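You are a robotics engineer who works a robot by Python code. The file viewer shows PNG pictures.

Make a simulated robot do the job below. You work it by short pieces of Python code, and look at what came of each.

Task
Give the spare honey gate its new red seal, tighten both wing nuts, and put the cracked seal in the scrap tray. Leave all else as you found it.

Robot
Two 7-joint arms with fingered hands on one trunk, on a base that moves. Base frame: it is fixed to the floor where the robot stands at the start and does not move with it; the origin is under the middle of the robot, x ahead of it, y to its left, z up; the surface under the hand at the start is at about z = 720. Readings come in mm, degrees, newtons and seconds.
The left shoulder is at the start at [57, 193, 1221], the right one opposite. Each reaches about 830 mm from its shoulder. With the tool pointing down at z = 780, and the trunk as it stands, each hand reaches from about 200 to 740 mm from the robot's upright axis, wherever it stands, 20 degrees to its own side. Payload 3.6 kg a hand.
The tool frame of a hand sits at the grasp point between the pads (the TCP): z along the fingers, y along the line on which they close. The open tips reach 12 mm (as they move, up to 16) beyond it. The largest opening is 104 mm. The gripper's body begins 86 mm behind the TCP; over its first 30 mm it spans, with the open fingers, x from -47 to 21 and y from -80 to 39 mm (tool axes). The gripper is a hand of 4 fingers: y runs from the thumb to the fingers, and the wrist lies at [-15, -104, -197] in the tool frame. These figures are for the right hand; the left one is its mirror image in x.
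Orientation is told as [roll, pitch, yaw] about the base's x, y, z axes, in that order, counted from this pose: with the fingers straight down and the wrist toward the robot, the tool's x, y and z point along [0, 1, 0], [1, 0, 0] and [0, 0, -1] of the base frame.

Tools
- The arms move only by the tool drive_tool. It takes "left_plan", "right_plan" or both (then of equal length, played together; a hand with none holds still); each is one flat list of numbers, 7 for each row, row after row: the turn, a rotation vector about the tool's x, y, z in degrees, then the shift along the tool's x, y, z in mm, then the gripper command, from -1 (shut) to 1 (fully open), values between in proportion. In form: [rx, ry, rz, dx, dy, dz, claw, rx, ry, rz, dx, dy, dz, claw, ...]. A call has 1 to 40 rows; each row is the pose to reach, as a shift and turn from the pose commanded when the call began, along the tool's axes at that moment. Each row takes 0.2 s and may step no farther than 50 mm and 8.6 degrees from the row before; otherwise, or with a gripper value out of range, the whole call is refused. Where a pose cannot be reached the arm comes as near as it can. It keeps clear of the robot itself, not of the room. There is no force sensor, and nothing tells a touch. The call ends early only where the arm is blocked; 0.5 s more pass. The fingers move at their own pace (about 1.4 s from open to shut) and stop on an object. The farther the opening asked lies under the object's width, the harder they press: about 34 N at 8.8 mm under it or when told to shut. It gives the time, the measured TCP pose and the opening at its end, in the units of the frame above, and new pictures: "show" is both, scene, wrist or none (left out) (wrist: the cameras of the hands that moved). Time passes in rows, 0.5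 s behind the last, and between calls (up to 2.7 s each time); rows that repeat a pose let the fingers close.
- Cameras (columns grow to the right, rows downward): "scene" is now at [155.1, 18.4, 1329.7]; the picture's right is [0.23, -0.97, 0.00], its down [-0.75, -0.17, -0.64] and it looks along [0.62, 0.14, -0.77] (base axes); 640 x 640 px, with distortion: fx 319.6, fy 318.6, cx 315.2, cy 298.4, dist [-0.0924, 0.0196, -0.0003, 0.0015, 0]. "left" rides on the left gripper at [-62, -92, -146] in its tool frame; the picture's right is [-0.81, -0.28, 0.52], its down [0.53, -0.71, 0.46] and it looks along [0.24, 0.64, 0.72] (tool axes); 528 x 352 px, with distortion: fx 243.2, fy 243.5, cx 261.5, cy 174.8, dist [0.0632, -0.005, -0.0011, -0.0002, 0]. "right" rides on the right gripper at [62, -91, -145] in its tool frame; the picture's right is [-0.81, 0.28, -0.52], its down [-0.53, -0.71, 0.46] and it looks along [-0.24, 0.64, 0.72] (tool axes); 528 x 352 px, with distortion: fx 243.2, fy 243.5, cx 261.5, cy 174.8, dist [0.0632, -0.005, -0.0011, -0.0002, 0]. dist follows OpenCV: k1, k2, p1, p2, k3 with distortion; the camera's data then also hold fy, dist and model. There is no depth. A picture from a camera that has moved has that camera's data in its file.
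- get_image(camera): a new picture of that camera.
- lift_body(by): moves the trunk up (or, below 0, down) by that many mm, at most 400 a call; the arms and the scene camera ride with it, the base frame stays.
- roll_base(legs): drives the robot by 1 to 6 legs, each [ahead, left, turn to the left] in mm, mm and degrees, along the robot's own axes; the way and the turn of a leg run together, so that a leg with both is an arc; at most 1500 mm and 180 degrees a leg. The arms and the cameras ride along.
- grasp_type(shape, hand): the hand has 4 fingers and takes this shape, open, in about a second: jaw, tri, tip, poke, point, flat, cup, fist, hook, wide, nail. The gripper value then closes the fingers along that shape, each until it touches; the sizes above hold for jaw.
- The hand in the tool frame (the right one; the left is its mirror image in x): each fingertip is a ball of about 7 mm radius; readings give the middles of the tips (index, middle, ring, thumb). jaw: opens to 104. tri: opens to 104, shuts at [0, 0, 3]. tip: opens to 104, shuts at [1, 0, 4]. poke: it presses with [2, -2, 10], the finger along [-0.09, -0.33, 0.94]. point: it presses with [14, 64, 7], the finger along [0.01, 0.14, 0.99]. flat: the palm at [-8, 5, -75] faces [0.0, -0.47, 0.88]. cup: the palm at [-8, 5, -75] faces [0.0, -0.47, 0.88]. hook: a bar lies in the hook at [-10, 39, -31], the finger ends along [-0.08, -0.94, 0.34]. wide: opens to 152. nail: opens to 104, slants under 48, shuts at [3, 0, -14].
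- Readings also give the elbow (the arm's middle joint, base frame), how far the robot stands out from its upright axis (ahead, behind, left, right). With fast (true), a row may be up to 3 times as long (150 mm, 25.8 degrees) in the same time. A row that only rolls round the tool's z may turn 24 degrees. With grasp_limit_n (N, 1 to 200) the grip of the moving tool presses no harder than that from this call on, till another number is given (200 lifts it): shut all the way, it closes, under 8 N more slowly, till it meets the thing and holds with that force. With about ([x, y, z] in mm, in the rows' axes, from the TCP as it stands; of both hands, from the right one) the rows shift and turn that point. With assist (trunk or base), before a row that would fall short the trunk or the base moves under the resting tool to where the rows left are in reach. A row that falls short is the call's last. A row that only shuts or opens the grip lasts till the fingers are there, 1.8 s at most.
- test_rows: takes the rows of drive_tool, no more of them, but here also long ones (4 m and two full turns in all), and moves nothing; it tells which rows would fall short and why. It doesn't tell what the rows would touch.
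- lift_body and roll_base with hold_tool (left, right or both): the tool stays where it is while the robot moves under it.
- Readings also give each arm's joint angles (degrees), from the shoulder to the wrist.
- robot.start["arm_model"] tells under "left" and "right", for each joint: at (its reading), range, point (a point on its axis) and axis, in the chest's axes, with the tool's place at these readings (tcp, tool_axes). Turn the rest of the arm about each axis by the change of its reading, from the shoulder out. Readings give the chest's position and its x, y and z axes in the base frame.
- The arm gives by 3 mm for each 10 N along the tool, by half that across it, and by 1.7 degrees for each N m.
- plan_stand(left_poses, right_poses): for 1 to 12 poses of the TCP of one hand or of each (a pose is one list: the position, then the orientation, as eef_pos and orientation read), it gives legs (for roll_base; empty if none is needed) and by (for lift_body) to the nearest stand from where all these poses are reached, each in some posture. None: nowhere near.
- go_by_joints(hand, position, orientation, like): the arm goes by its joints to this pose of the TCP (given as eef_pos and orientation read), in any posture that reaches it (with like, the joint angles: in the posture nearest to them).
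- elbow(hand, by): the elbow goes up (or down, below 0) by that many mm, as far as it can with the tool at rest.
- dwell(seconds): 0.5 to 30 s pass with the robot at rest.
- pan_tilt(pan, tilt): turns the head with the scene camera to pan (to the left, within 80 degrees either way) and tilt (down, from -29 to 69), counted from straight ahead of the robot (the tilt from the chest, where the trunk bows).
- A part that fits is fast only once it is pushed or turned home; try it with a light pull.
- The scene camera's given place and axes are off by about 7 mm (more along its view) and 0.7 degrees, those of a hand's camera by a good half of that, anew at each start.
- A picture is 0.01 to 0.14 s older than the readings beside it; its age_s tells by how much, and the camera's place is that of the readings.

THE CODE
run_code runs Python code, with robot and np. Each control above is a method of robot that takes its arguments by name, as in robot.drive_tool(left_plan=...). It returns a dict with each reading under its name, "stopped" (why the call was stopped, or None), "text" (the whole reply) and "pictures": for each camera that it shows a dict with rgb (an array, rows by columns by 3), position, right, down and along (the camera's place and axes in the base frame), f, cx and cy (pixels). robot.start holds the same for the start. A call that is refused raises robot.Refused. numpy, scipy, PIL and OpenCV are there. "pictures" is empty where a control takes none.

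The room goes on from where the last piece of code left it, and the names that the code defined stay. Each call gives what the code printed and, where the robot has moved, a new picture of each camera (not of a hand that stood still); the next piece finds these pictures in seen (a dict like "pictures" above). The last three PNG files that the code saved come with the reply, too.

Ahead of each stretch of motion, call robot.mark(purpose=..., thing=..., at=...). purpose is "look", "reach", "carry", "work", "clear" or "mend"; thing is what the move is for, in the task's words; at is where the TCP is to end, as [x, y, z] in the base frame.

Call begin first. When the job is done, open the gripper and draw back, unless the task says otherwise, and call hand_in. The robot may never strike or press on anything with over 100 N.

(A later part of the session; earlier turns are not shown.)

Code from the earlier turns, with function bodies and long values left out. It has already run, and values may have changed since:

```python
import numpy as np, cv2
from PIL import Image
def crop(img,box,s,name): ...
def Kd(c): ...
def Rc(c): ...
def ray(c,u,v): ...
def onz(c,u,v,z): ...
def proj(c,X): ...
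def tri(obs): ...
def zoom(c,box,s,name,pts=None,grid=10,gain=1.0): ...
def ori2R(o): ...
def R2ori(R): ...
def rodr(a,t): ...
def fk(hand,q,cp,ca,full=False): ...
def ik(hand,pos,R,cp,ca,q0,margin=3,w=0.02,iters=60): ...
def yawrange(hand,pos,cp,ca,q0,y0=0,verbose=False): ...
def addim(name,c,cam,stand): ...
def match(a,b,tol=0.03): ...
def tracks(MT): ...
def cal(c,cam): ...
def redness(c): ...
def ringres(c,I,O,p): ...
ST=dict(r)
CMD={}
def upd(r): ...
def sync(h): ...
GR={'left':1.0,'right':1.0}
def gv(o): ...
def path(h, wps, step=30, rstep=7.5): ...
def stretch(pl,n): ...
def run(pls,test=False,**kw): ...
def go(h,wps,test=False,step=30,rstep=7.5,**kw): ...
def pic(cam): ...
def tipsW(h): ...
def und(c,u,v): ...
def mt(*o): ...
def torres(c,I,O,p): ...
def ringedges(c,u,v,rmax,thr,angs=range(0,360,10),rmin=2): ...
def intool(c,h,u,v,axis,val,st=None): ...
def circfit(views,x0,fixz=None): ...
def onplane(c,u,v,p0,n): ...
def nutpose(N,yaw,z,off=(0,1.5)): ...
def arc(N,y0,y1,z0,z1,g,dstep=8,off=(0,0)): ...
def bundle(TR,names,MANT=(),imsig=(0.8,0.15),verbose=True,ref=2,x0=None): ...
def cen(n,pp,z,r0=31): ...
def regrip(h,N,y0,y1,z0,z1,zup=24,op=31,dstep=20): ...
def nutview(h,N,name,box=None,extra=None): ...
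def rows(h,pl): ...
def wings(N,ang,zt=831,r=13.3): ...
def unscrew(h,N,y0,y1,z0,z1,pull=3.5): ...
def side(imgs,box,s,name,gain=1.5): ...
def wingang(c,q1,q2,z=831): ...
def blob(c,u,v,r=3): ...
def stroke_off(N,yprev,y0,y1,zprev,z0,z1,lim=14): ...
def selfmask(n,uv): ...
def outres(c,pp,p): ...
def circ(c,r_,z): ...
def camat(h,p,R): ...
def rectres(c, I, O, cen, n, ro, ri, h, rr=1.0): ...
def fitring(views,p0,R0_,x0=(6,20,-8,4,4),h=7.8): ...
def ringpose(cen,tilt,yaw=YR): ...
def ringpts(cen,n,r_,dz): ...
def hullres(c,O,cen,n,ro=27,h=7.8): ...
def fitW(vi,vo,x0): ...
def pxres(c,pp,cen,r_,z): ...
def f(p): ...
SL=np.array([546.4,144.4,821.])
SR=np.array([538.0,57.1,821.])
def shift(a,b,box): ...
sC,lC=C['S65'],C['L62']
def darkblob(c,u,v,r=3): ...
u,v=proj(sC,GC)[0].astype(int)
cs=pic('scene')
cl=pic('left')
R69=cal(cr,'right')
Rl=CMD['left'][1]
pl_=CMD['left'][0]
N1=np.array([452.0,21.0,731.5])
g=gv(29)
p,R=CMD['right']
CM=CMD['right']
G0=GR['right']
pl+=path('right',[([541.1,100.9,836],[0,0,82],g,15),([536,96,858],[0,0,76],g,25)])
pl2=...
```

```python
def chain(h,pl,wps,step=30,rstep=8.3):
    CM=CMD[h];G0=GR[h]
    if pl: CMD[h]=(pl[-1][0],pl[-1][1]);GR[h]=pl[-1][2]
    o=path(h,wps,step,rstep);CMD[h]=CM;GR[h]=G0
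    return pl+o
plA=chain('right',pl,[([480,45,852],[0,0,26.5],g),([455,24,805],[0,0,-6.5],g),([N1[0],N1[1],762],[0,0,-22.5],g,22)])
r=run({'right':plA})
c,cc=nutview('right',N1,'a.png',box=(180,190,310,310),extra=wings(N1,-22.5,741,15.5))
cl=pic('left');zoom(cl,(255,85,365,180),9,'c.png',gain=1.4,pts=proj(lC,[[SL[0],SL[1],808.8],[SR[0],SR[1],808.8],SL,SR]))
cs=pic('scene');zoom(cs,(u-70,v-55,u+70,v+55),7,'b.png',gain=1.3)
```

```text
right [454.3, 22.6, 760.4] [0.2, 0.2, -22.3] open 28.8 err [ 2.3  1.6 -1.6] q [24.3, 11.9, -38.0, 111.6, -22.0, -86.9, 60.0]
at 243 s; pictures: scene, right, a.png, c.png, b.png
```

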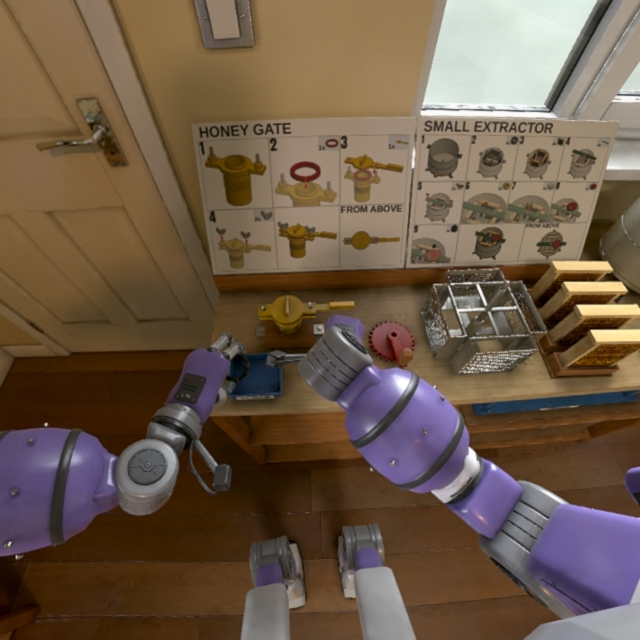

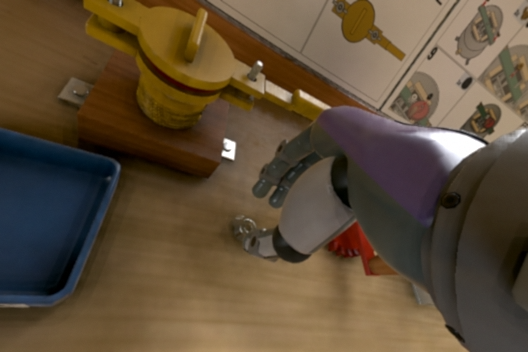

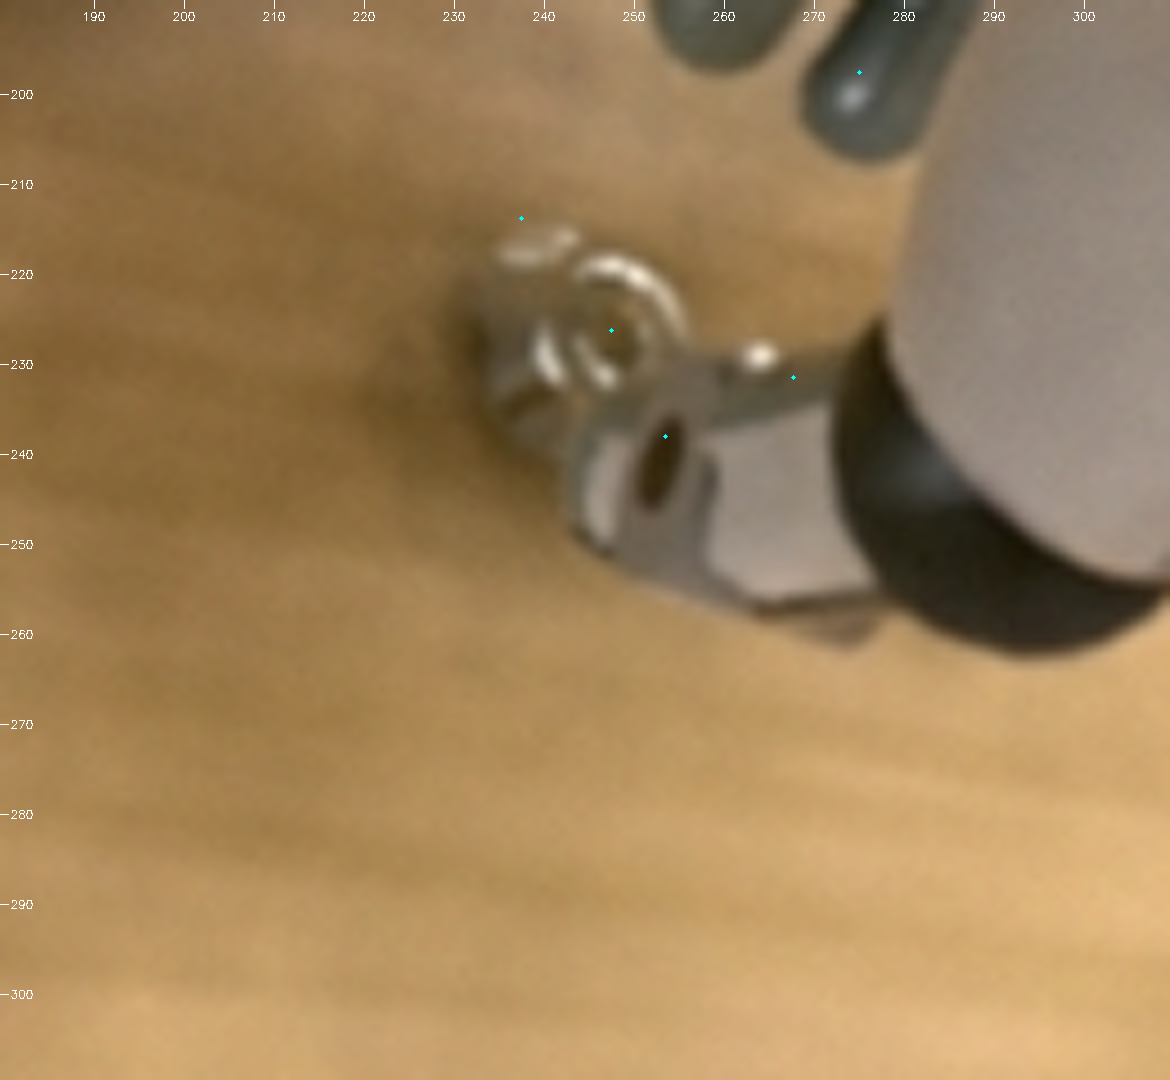

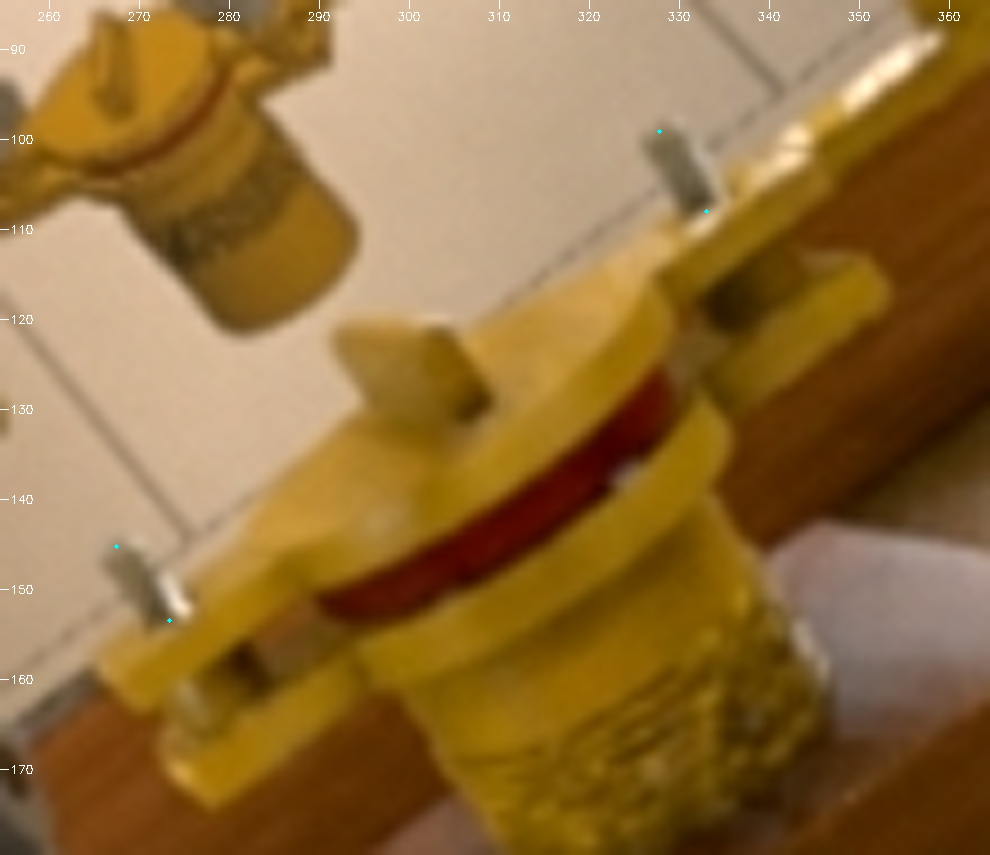

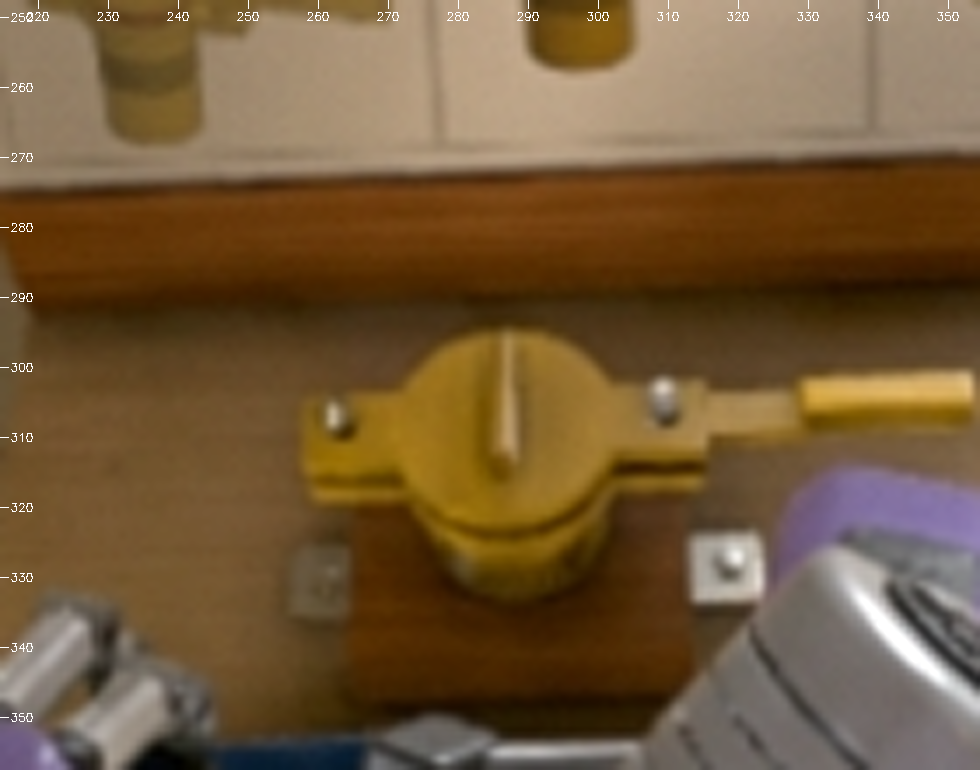

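```python
for zt in(29,30,31): print(zt,intool(cc,'right',247.8,227.2,2,zt).round(1))
off=intool(cc,'right',247.8,227.2,2,30)
p,R=CMD['right'];tgt=p+R@np.array([off[0],off[1],0]);print(tgt)
robot.mark(purpose='reach',thing='left wing nut',at=[452,21,733])
plB=chain('right',[],[([tgt[0],tgt[1],748],R,g,15),([tgt[0],tgt[1],733.3],R,g,6)])
r=run({'right':plB})
c,cc=nutview('right',N1,'a.png',extra=wings(N1,-22.5,741,15.5))
```

```text
29 [-3.1 -2.1 29. ]
30 [-3.5 -1.5 30. ]
31 [-3.8 -1.  31. ]
[449.28225543  18.38681478 762.        ]
right [451.1, 19.2, 732.3] [0.2, 0.2, -22.3] open 28.8 err [ 1.8  0.8 -1. ] q [23.3, 12.8, -38.6, 107.3, -22.5, -82.0, 62.9]
at 244 s; pictures: scene, right, a.png
```

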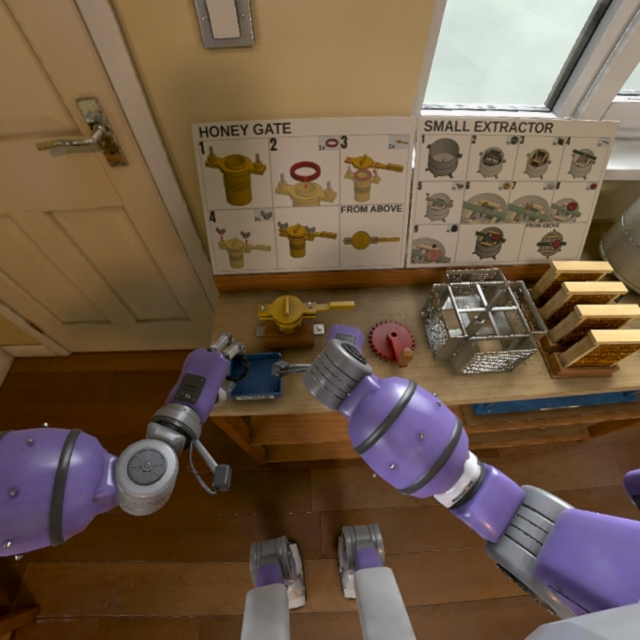

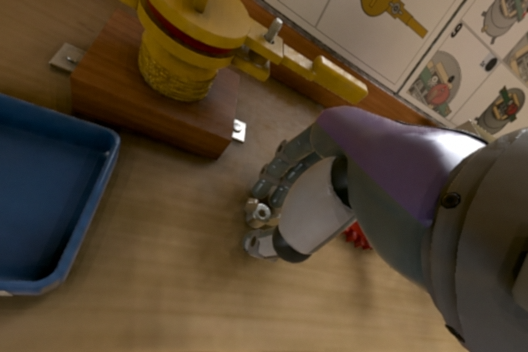

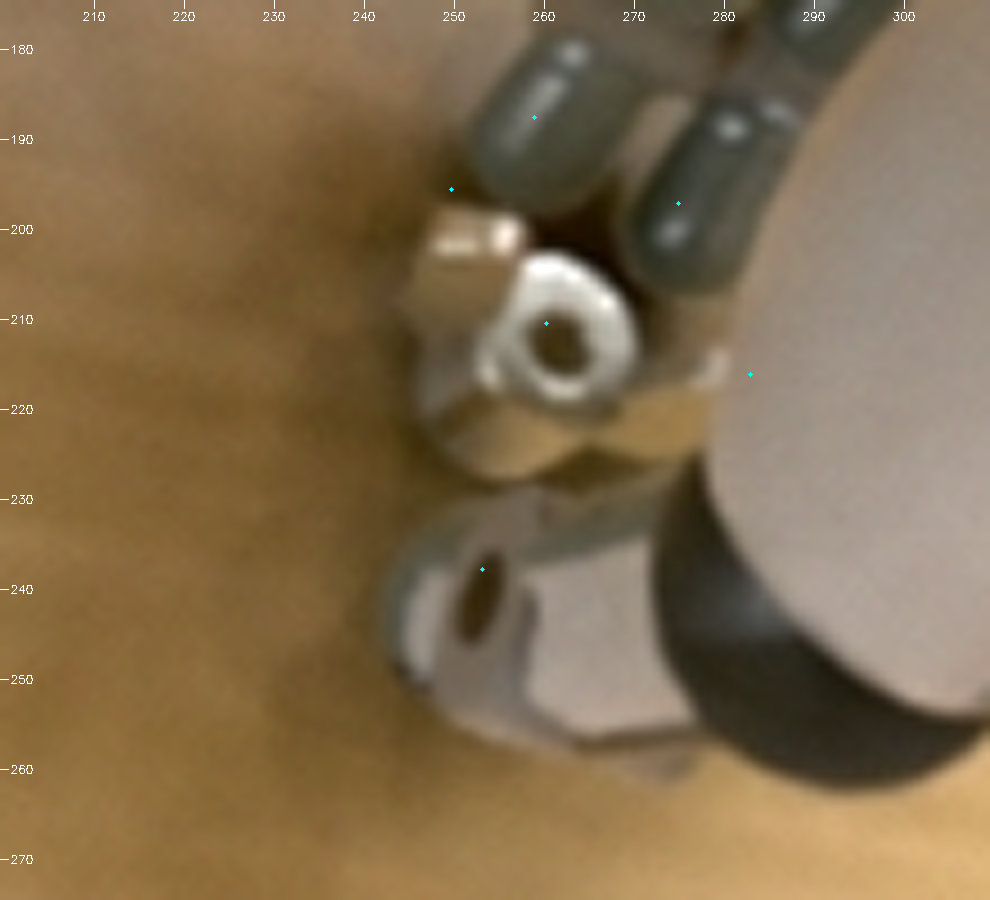

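```python
for zt in(0,1,2,3): print(zt,intool(cc,'right',262,212.7,2,zt).round(1))
p,R=CMD['right']
r=run({'right':[(p,R,-1),(p,R,-1)]},grasp_limit_n=14)
c,cc=nutview('right',N1,'a.png',extra=wings(N1,-22.5,741,15.5));print(ST['right_fingertips'])
```

```text
0 [ 0.3 -1.3  0. ]
1 [-0.1 -0.6  1. ]
2 [-0.5  0.   2. ]
3 [-1.   0.7  3. ]
right [451.0, 19.2, 732.3] [0.2, 0.2, -22.3] open 8.9 err [ 1.7  0.8 -1. ] q [23.3, 12.8, -38.6, 107.4, -22.5, -82.0, 62.9]
[[9.2, 10.5, 3.3], [-8.4, 8.3, 3.2], [-25.6, -7.5, -56.5], [0.6, -13.3, 2.9]]
at 246 s; pictures: scene, right, a.png
```

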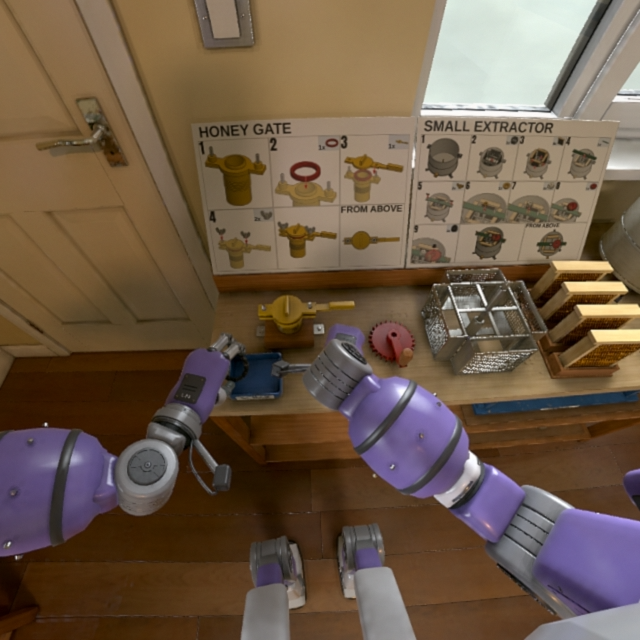

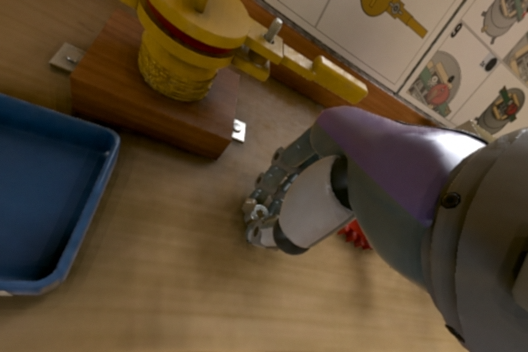

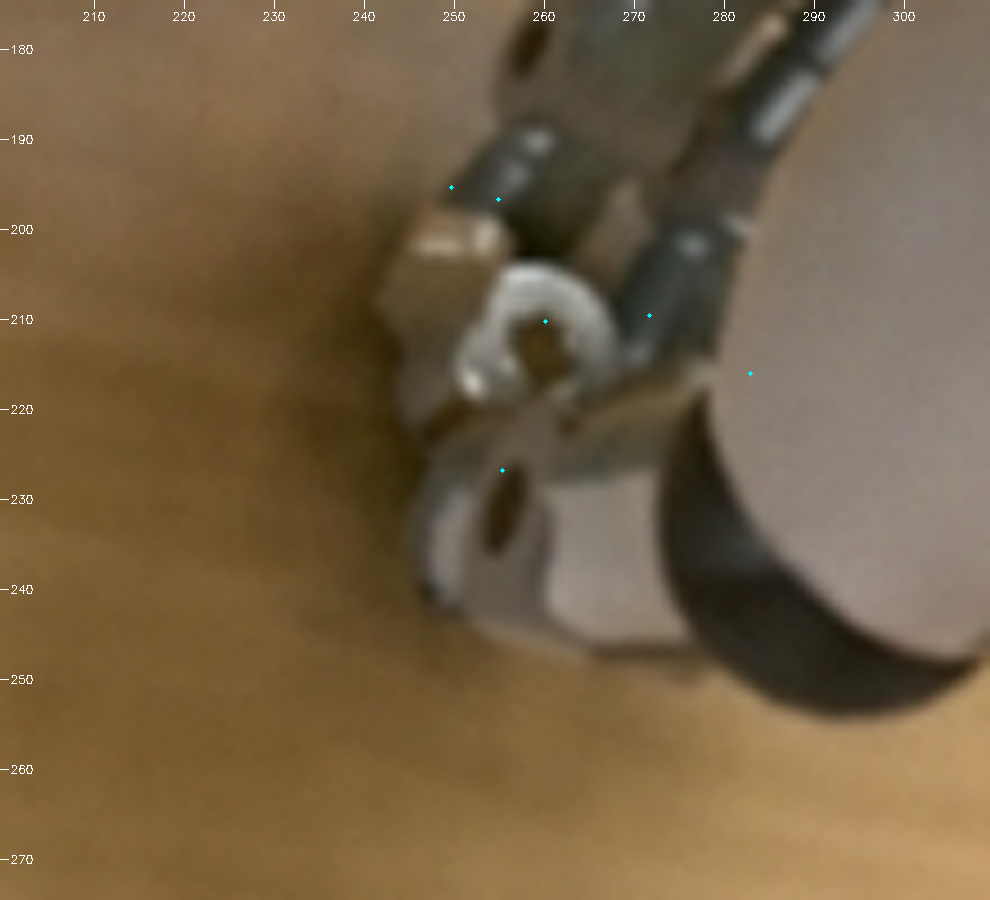

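```python
cl=pic('left');cs=pic('scene')
Image.fromarray(cl['rgb']).resize((1056,704),Image.BICUBIC).save('a.png')
zoom(cs,(170,100,450,300),4,'b.png',gain=1.0,grid=20)
for zt in(1,2,3): print(zt,intool(cc,'right',259.5,213.2,2,zt).round(1))
```

```text
1 [ 1.7 -2.3  1. ]
2 [ 1.3 -1.6  2. ]
3 [ 0.9 -0.9  3. ]
at 246 s; pictures: a.png, b.png
```

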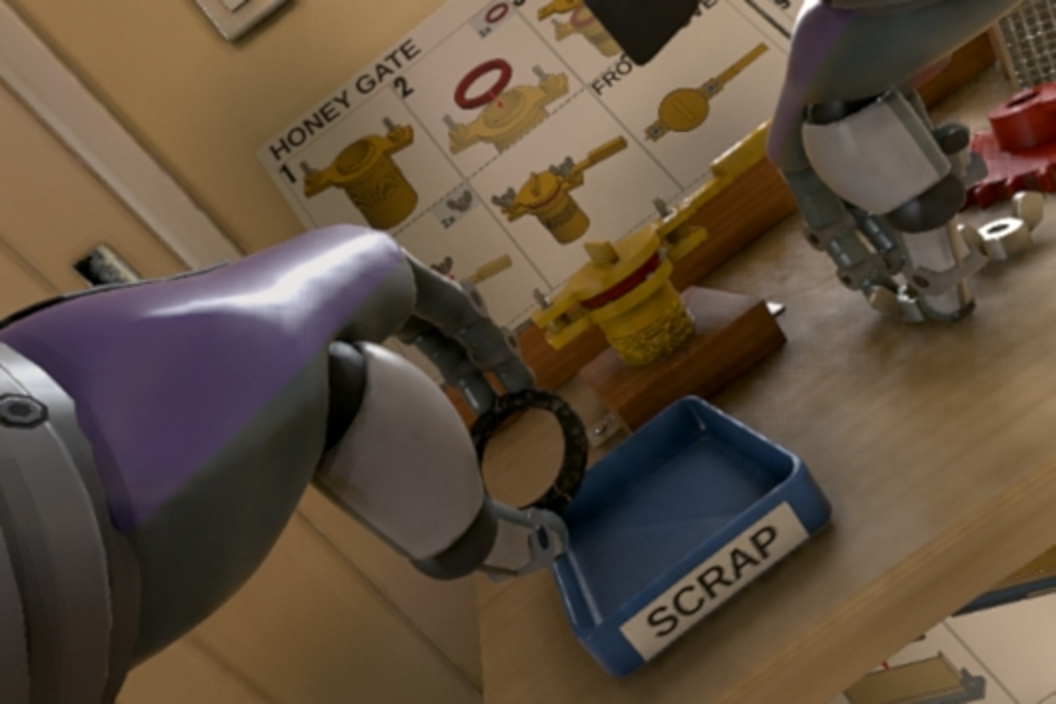

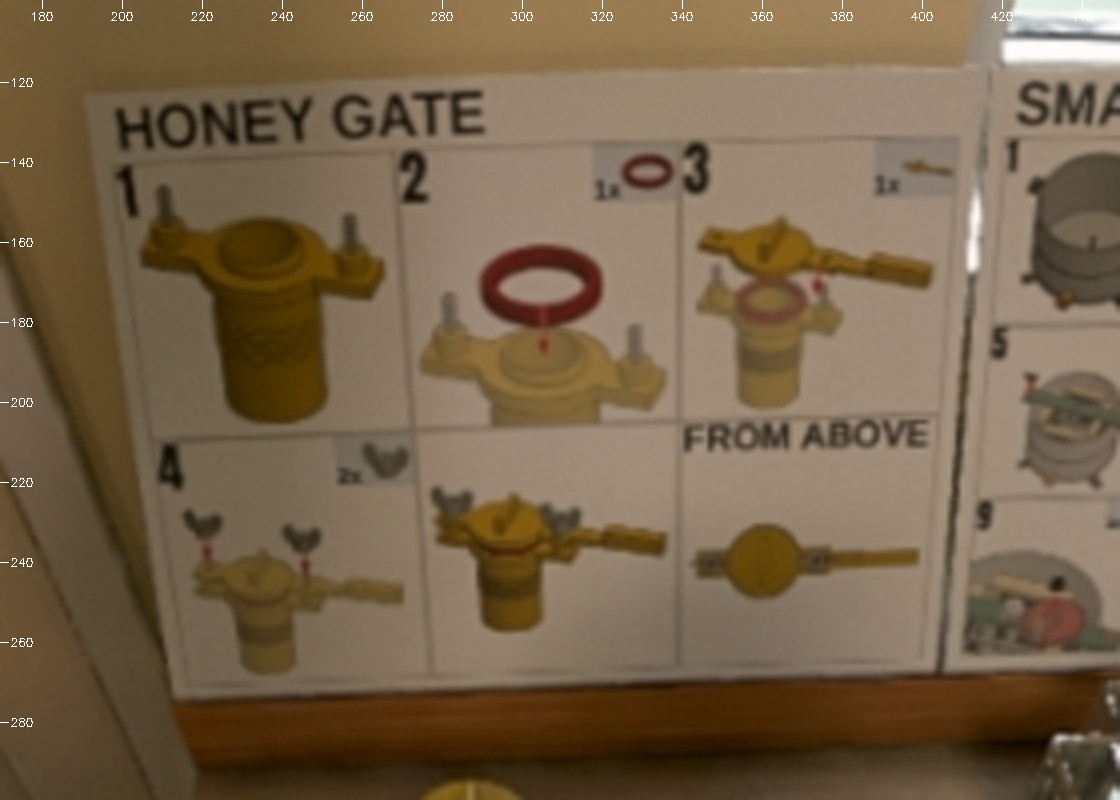

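```python
print('top-left',tri([(sC,191,123),(lC,127.5,76)]))
print('seal pic',tri([(sC,305,171),(lC,241.5,42)]))
print('from above',tri([(sC,360.5,240),(lC,341,55)]))
OFF=np.array([1.9,1.2])  # actual minus commanded, right hand
def tcp_for(N,yaw,z,off):
    R=ori2R([0,0,yaw]);p=np.array([N[0]-OFF[0],N[1]-OFF[1],z])-R@np.array([off[0],off[1],0]);return p,R
pe,Re=tcp_for(SL,120,843,(1.2,-1.5));print(pe)
p,R=CMD['right']
plC=chain('right',[],[(p+[0,0,16],R,None,8),(p+[0,2,45],[0,0,-14.5],None),([462,40,835],[0,0,10],None),([495,85,862],[0,0,51],None),([535,132,860],[0,0,100],None),(pe,Re,None,8)])
print(len(plC));t=run({'right':plC},test=True)
print('wrist',pe+Re@[-15,-104,-197])
```

```text
top-left (array([ 823.1,  237.7, 1043.7]), [0.2, 0.2])
seal pic (array([752.9,  33.8, 962. ]), [0.2, 0.2])
from above (array([670.9, -70.3, 839.6]), [0.3, 0.3])
[544.78923048 145.09903811 843.        ]
20
every row is in reach
right fingertips at the last pose, as now bent (base frame): [[532.0, 151.0, 838.0], [549.0, 157.0, 839.0], [571.0, 152.0, 898.0], [552.0, 134.0, 839.0]]
wrist [ 609.77961154   62.53239611 1040.        ]
at 246 s; pictures: scene
```

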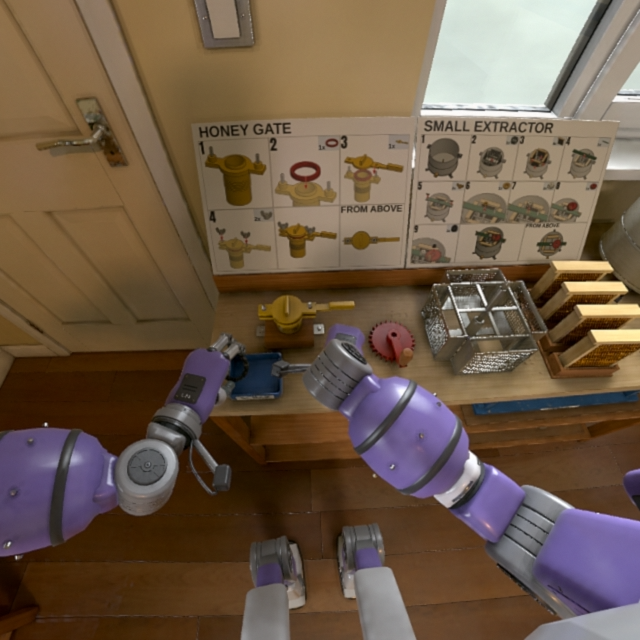

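```python
pe,Re=tcp_for(SL,133,842,(1.2,-1.5))
plC=chain('right',[],[(p+[0,0,16],R,None,8),(p+[0,2,45],[0,0,-14.5],None),([462,40,835],[0,0,10],None),([495,85,862],[0,0,59],None),([538,136,860],[0,0,116.5],None),(pe,Re,None,10)])
t=run({'right':plC},test=True)
assert 'every row' in t['text']
robot.mark(purpose='carry',thing='left wing nut',at=[546,144,842])
r=run({'right':plC})
c,cc=nutview('right',SL,'a.png',extra=[[SL[0],SL[1],808.8]]);print(ST['right_fingertips'])
cl=pic('left');zoom(cl,(235,105,305,175),13,'c.png',gain=1.5,pts=proj(lC,[[SL[0],SL[1],z] for z in(808.8,821,826,831,836,841)]))
cs=pic('scene');zoom(cs,(235,270,295,325),16,'b.png',gain=1.3,pts=proj(sC,[[SL[0],SL[1],z] for z in(808.8,821,831,841)]))
```

```text
every row is in reach
right fingertips at the last pose, as now bent (base frame): [[531.0, 148.0, 837.0], [546.0, 158.0, 838.0], [568.0, 158.0, 897.0], [555.0, 136.0, 838.0]]
right [545.8, 144.8, 840.6] [0.0, 0.0, 133.1] open 7.6 err [ 1.4 -0.3 -1.4] q [81.7, 0.1, -55.2, 43.7, 81.0, -93.2, -98.4]
[[8.2, 10.1, 4.2], [-9.0, 5.6, 2.8], [-25.2, -4.5, -66.8], [-1.3, -12.9, 2.0]]
at 250 s; pictures: scene, right, a.png, c.png, b.png
```

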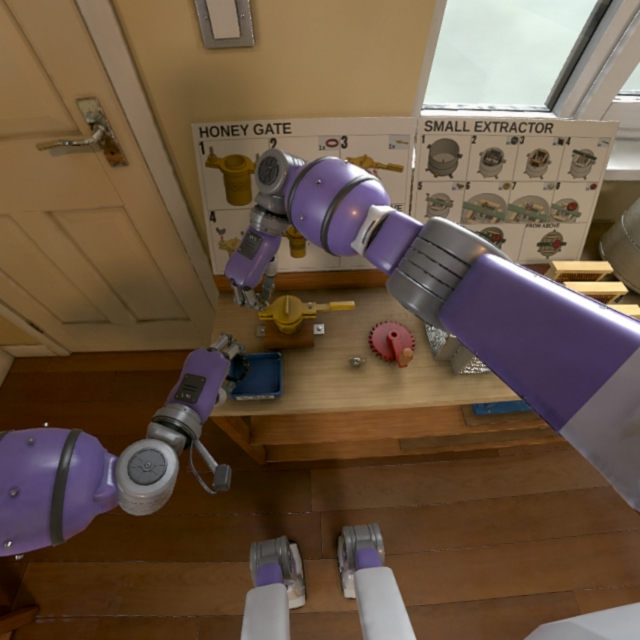

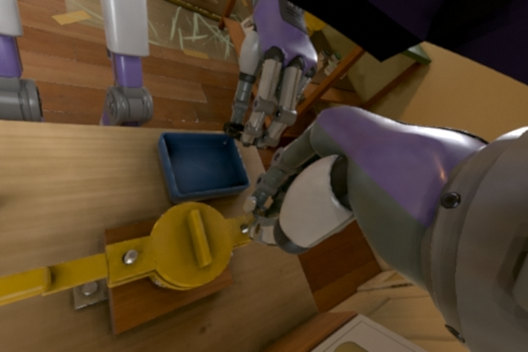

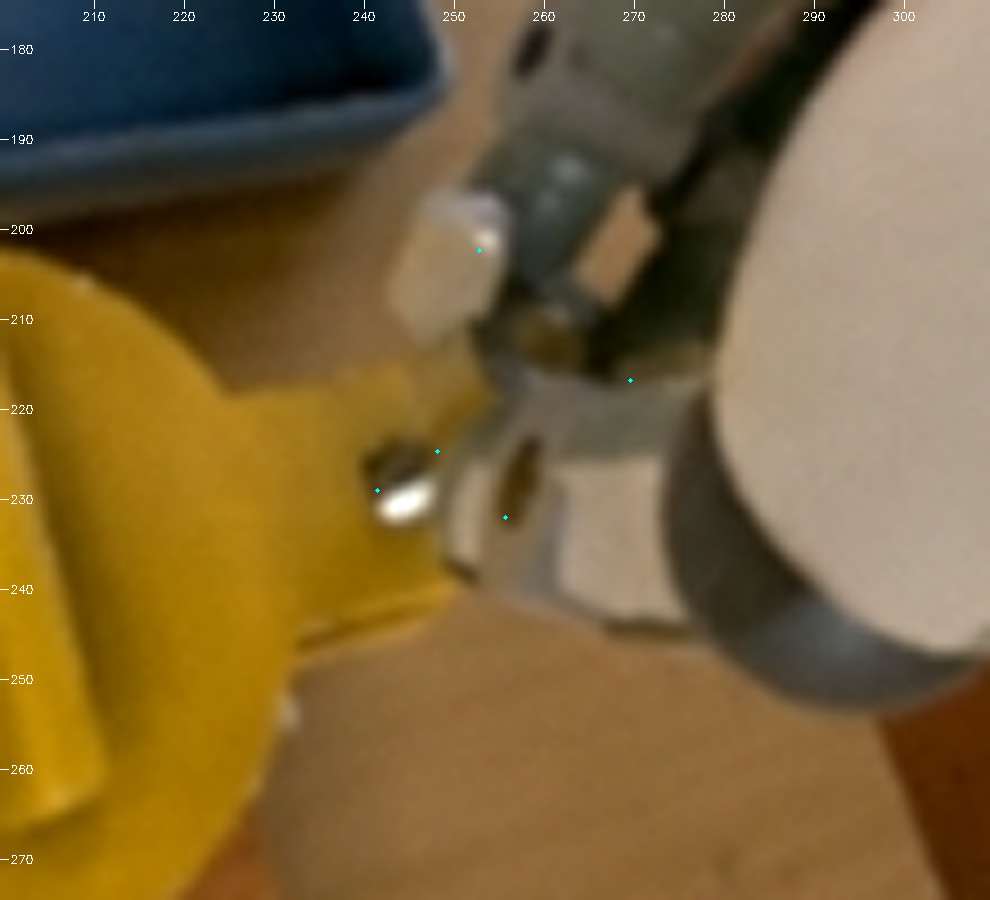

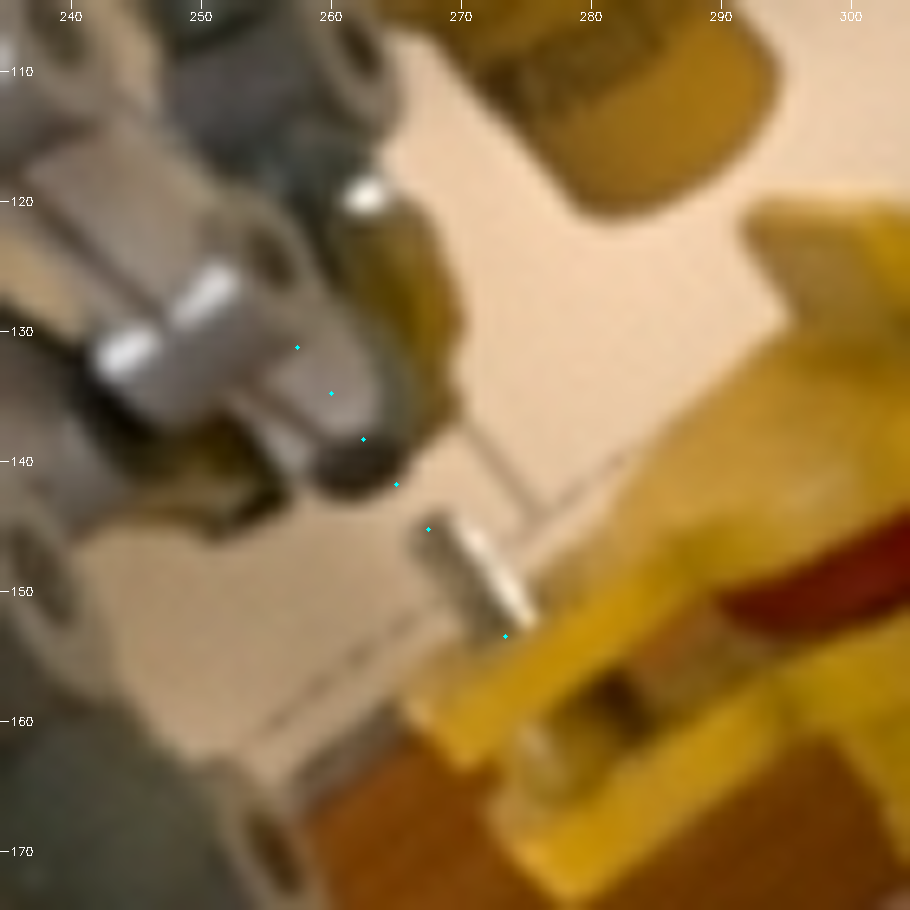

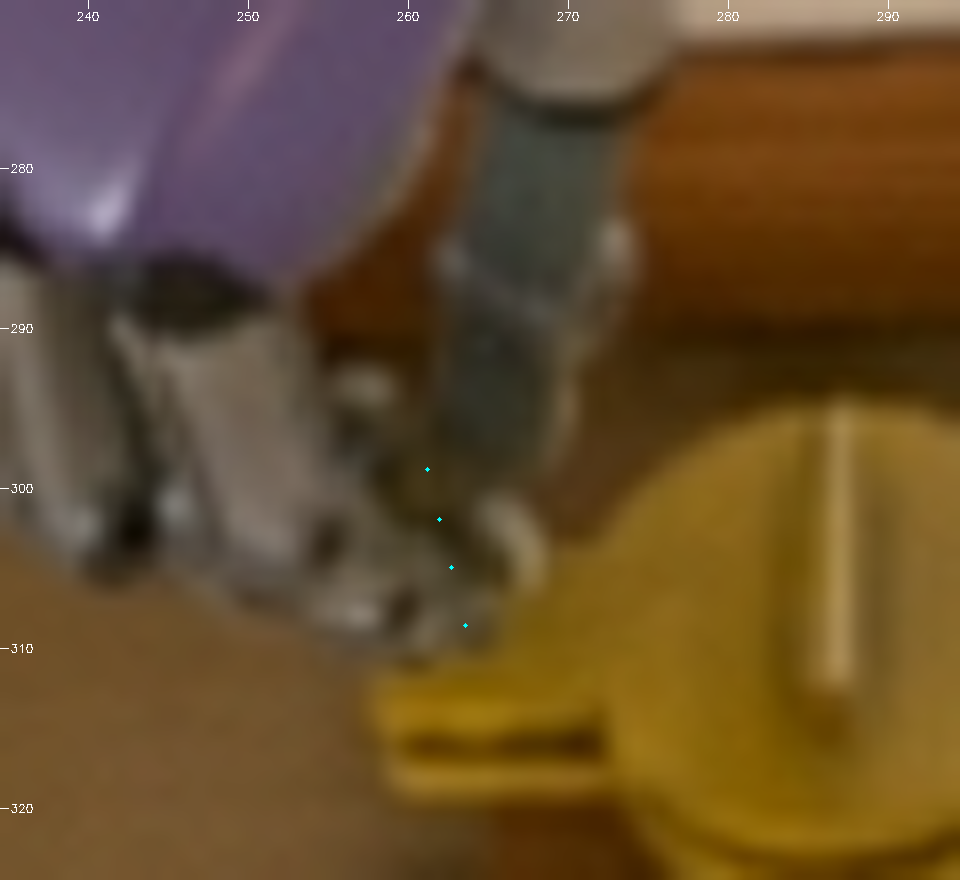

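```python
rr=robot.get_image(camera='right');print([k for k in rr]);print(rr['text'][:600])
c=rr['pictures']['right'];cc=cal(c,'right')
print(c['position'], np.array(ST['right_eef_pos'])+ori2R(ST['right_orientation'])@[62,-91,-145])
print({k:v for k,v in c.items() if k!='rgb'})
```

```text
['stopped', 'text', 'taken', 'pictures']
taken
[561.1  37.5 987.9] [562.70785225  35.99225886 985.6       ]
{'position': array([561.1,  37.5, 987.9]), 'right': array([0.4041, 0.7534, 0.5186]), 'down': array([ 0.8773, -0.1587, -0.453 ]), 'along': array([-0.2591,  0.6381, -0.725 ]), 'f': 243.2, 'cx': 261.5, 'cy': 174.8, 'fy': 243.5, 'dist': array([ 0.0632, -0.005 , -0.0011, -0.0002,  0.    ]), 'model': 'radial', 'age_s': 0.089}
at 250 s; pictures: none, as the robot has not moved
```

```python
def avg(cam,n=6):
    cs_=[pic(cam) for _ in range(n)];d=dict(cs_[0]);d['rgb']=np.mean([x['rgb'].astype(float) for x in cs_],0);return d
c=avg('right');cc=cal(c,'right')
zoom(c,(232,190,284,242),18,'a.png',gain=1.9,grid=5,pts=proj(cc,[[SL[0],SL[1],z] for z in(808.8,821,841)]))
zoom(c,(110,237,150,277),18,'b.png',gain=1.6,grid=5,pts=proj(cc,[[SR[0],SR[1],z] for z in(808.8,821)]))
cl=avg('left');zoom(cl,(238,112,283,162),18,'c.png',gain=1.9,grid=5,pts=proj(lC,[[SL[0],SL[1],z] for z in(808.8,821,826,831,836,841)]))
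```

```text
at 250 s; pictures: a.png, b.png, c.png
```

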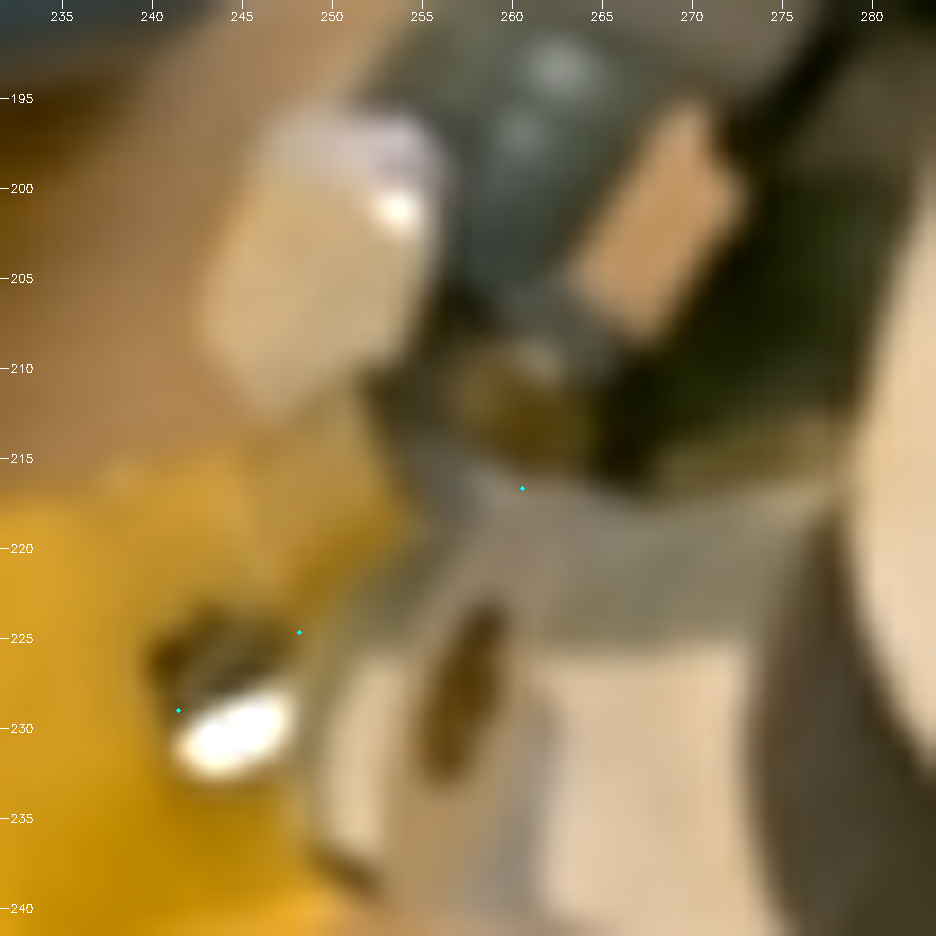

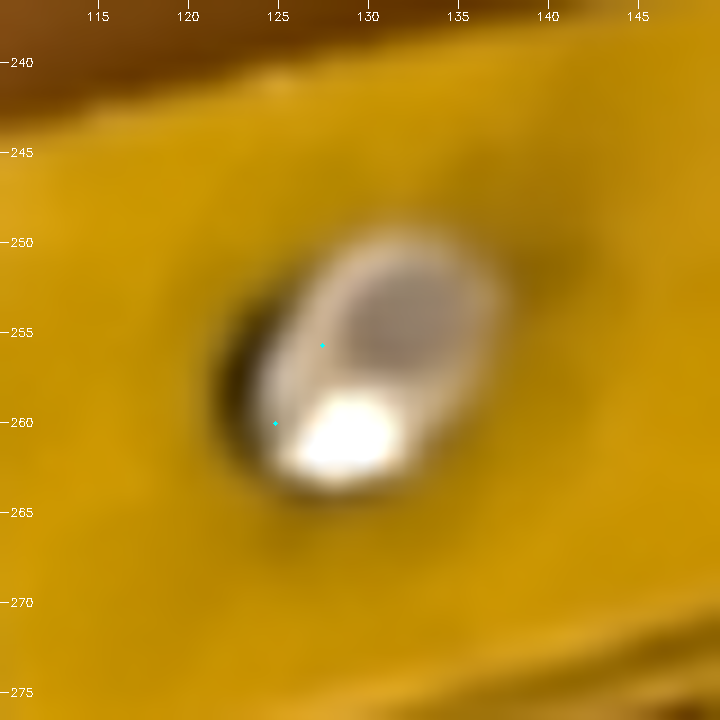

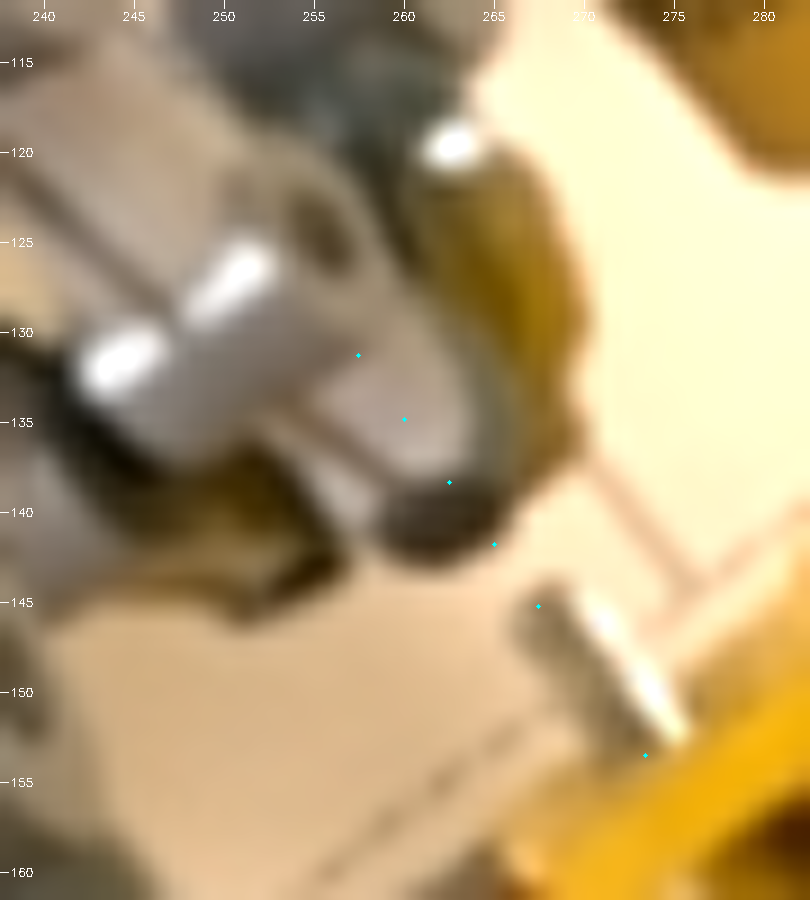

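```python
def toolcam(h):
    s=1 if h=='right' else -1
    A=np.array([[-0.81,0.28*s,-0.52*s],[-0.53*s,-0.71,0.46],[-0.24*s,0.64,0.72]])
    U,_,Vt=np.linalg.svd(A);A=U@Vt
    d={k:v for k,v in c.items() if k!='rgb'}
    d.update(position=np.array([62*s,-91 if s>0 else -92,-145 if s>0 else -146.]),right=A[0],down=A[1],along=A[2]);return cal(d,h)
TC=toolcam('right')
print('nut',onz(TC,260.4,212.6,1.3).round(1),'(on bench)',onz(TC,259.5,213.2,1.3).round(1))
for z in(31,32,33):
    a=onz(TC,244.3,228,z);b=onz(TC,132.3,254.2,z-12.2);print(z,'stud L',a.round(1),'stud R',b.round(1),'span',np.linalg.norm((a-b)[:2]).round(1))
print([np.linalg.norm((onz(R69,*q,731.5)-onz(R69,66.7,316.8,731.5))[:2]).round(1) for q in[(50.8,321),(82,312),(62,331.3),(71,302.2),(56,309),(76,325)]])
print(proj(TC,ST['right_fingertips']))
```

```text
nut [2.1 0.6 1.3] (on bench) [ 2.6 -0.3  1.3]
31 stud L [-0.3 -1.6 31. ] stud R [ 64.4 -59.4  18.8] span 86.8
32 stud L [-0.7 -1.  32. ] stud R [ 64.4 -59.1  19.8] span 87.2
33 stud L [-1.  -0.5 33. ] stud R [ 64.4 -58.9  20.8] span 87.7
[np.float64(7.9), np.float64(8.1), np.float64(8.2), np.float64(8.8), np.float64(8.9), np.float64(8.5)]
[[255.60693095 200.39879104]
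 [272.36721346 214.89998587]
 [356.00921124 202.51460797]
 [258.65234299 229.94017321]]
at 250 s; pictures: none, as the robot has not moved
```

```python
N2=np.array([447.6,-22.2,731.5])
def ringp(N,r,z,n=24): return np.array([[N[0]+r*np.cos(a),N[1]+r*np.sin(a),z] for a in np.linspace(0,2*np.pi,n,endpoint=False)])
zoom(cl,(472,88,528,140),16,'a.png',gain=1.3,grid=5,pts=proj(lC,np.r_[ringp(N2,8.3,731.5),ringp(N2,8.3,720)]))
Nh=np.array([543.5,143.7])
zoom(cl,(232,108,283,162),16,'b.png',gain=1.6,grid=5,pts=proj(lC,np.r_[ringp(Nh,8.3,839.7),ringp(Nh,8.3,828),wings(np.r_[Nh,0],133,849,15)]))
cs=avg('scene');zoom(cs,(245,283,280,318),24,'c.png',gain=1.8,grid=5,pts=proj(sC,np.r_[ringp(Nh,8.3,839.7),wings(np.r_[Nh,0],133,849,15)]))
```

```text
at 250 s; pictures: a.png, b.png, c.png
```

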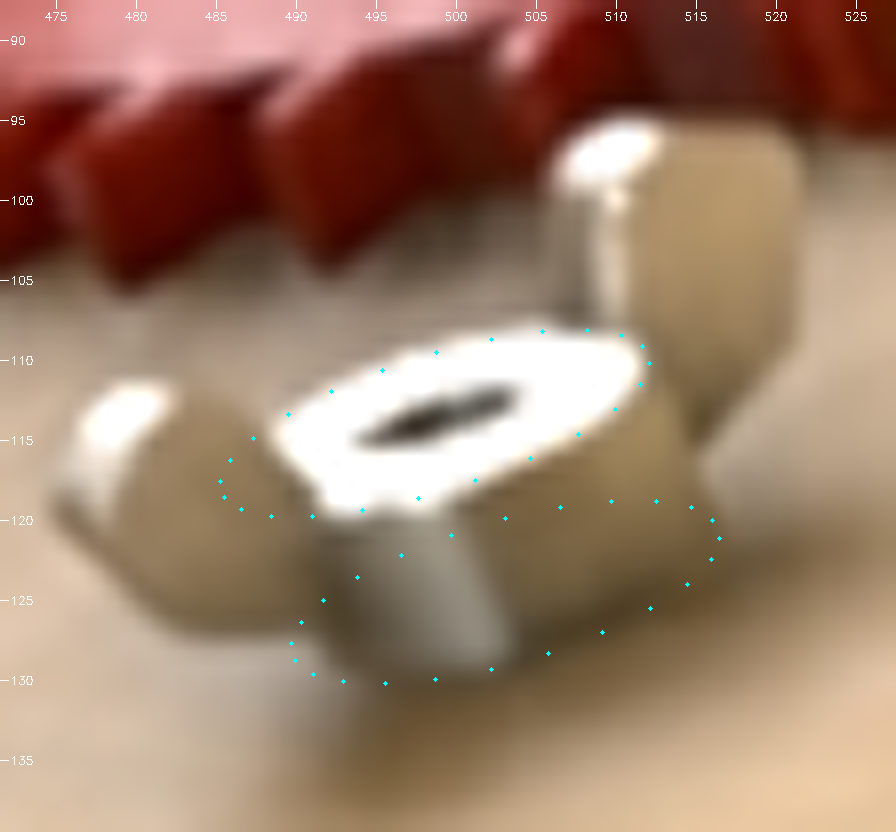

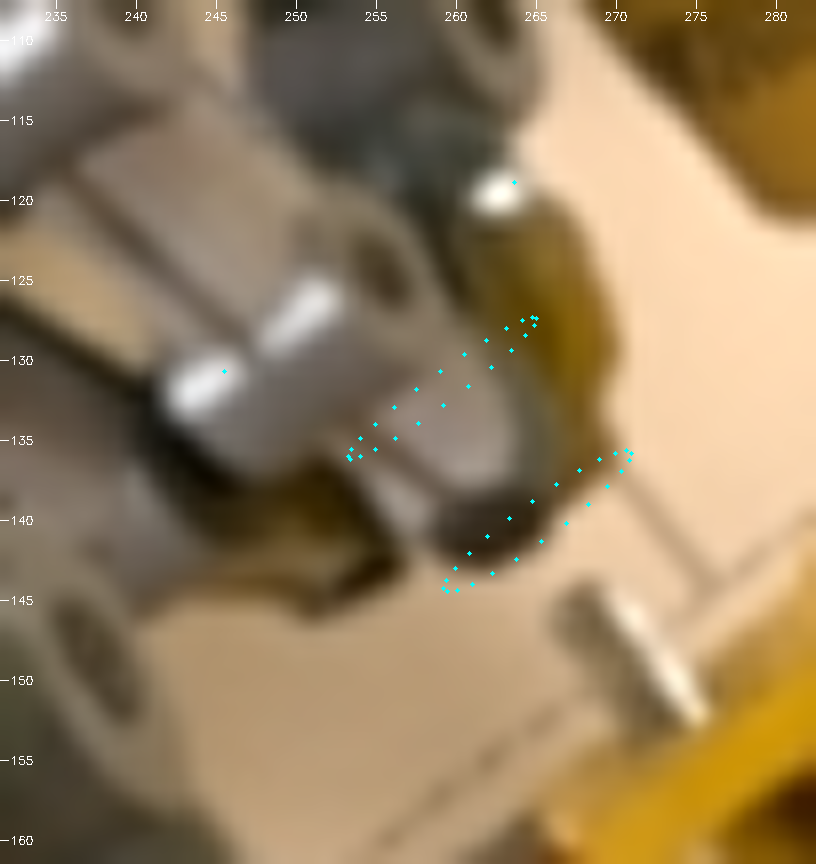

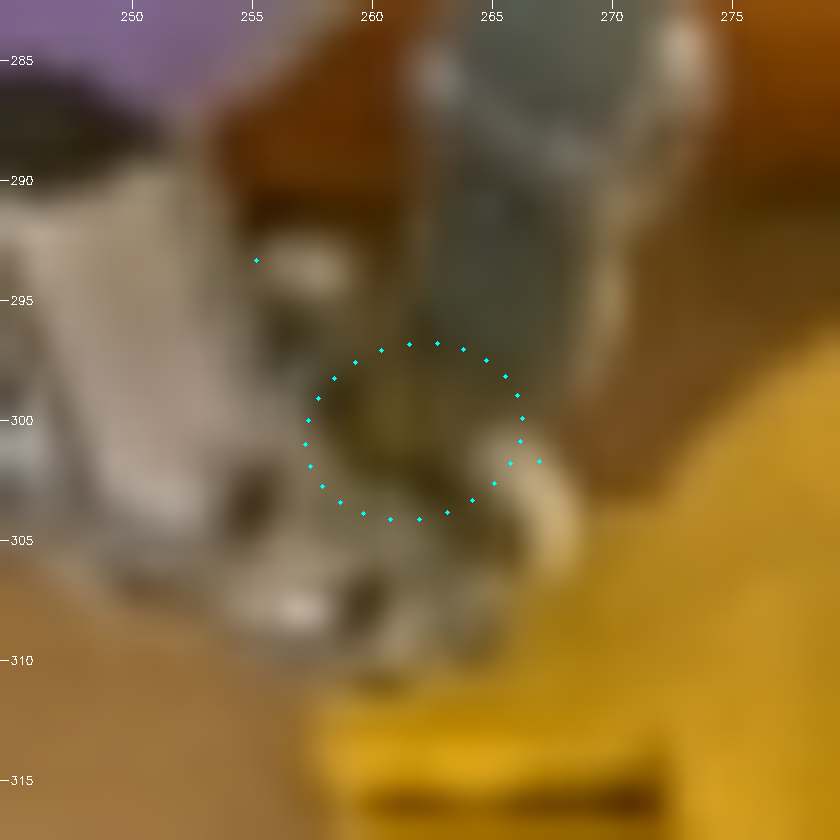

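```python
p,R=CMD['right']
r=run({'right':chain('right',[],[(p+[3.1,-0.2,-4.3],R,None,3)])})
c=avg('right');cc=cal(c,'right');cl=avg('left');cs=avg('scene')
zoom(c,(232,190,284,242),16,'a.png',gain=1.9,grid=5)
Nh=SL[:2]
zoom(cl,(232,112,283,166),16,'b.png',gain=1.6,grid=5,pts=proj(lC,np.r_[ringp(Nh,8.3,835.3),ringp(Nh,8.3,823.6),wings(np.r_[Nh,0],133,844.7,15)]))
zoom(c,(110,237,150,277),12,'c.png',gain=1.6,grid=5)
```

```text
right [549.1, 145.8, 837.7] [0.0, 0.0, 133.0] open 7.6 err [1.6 0.9 0. ] q [82.3, -1.1, -55.2, 40.5, 80.8, -92.7, -100.1]
at 251 s; pictures: scene, right, a.png, b.png, c.png
```

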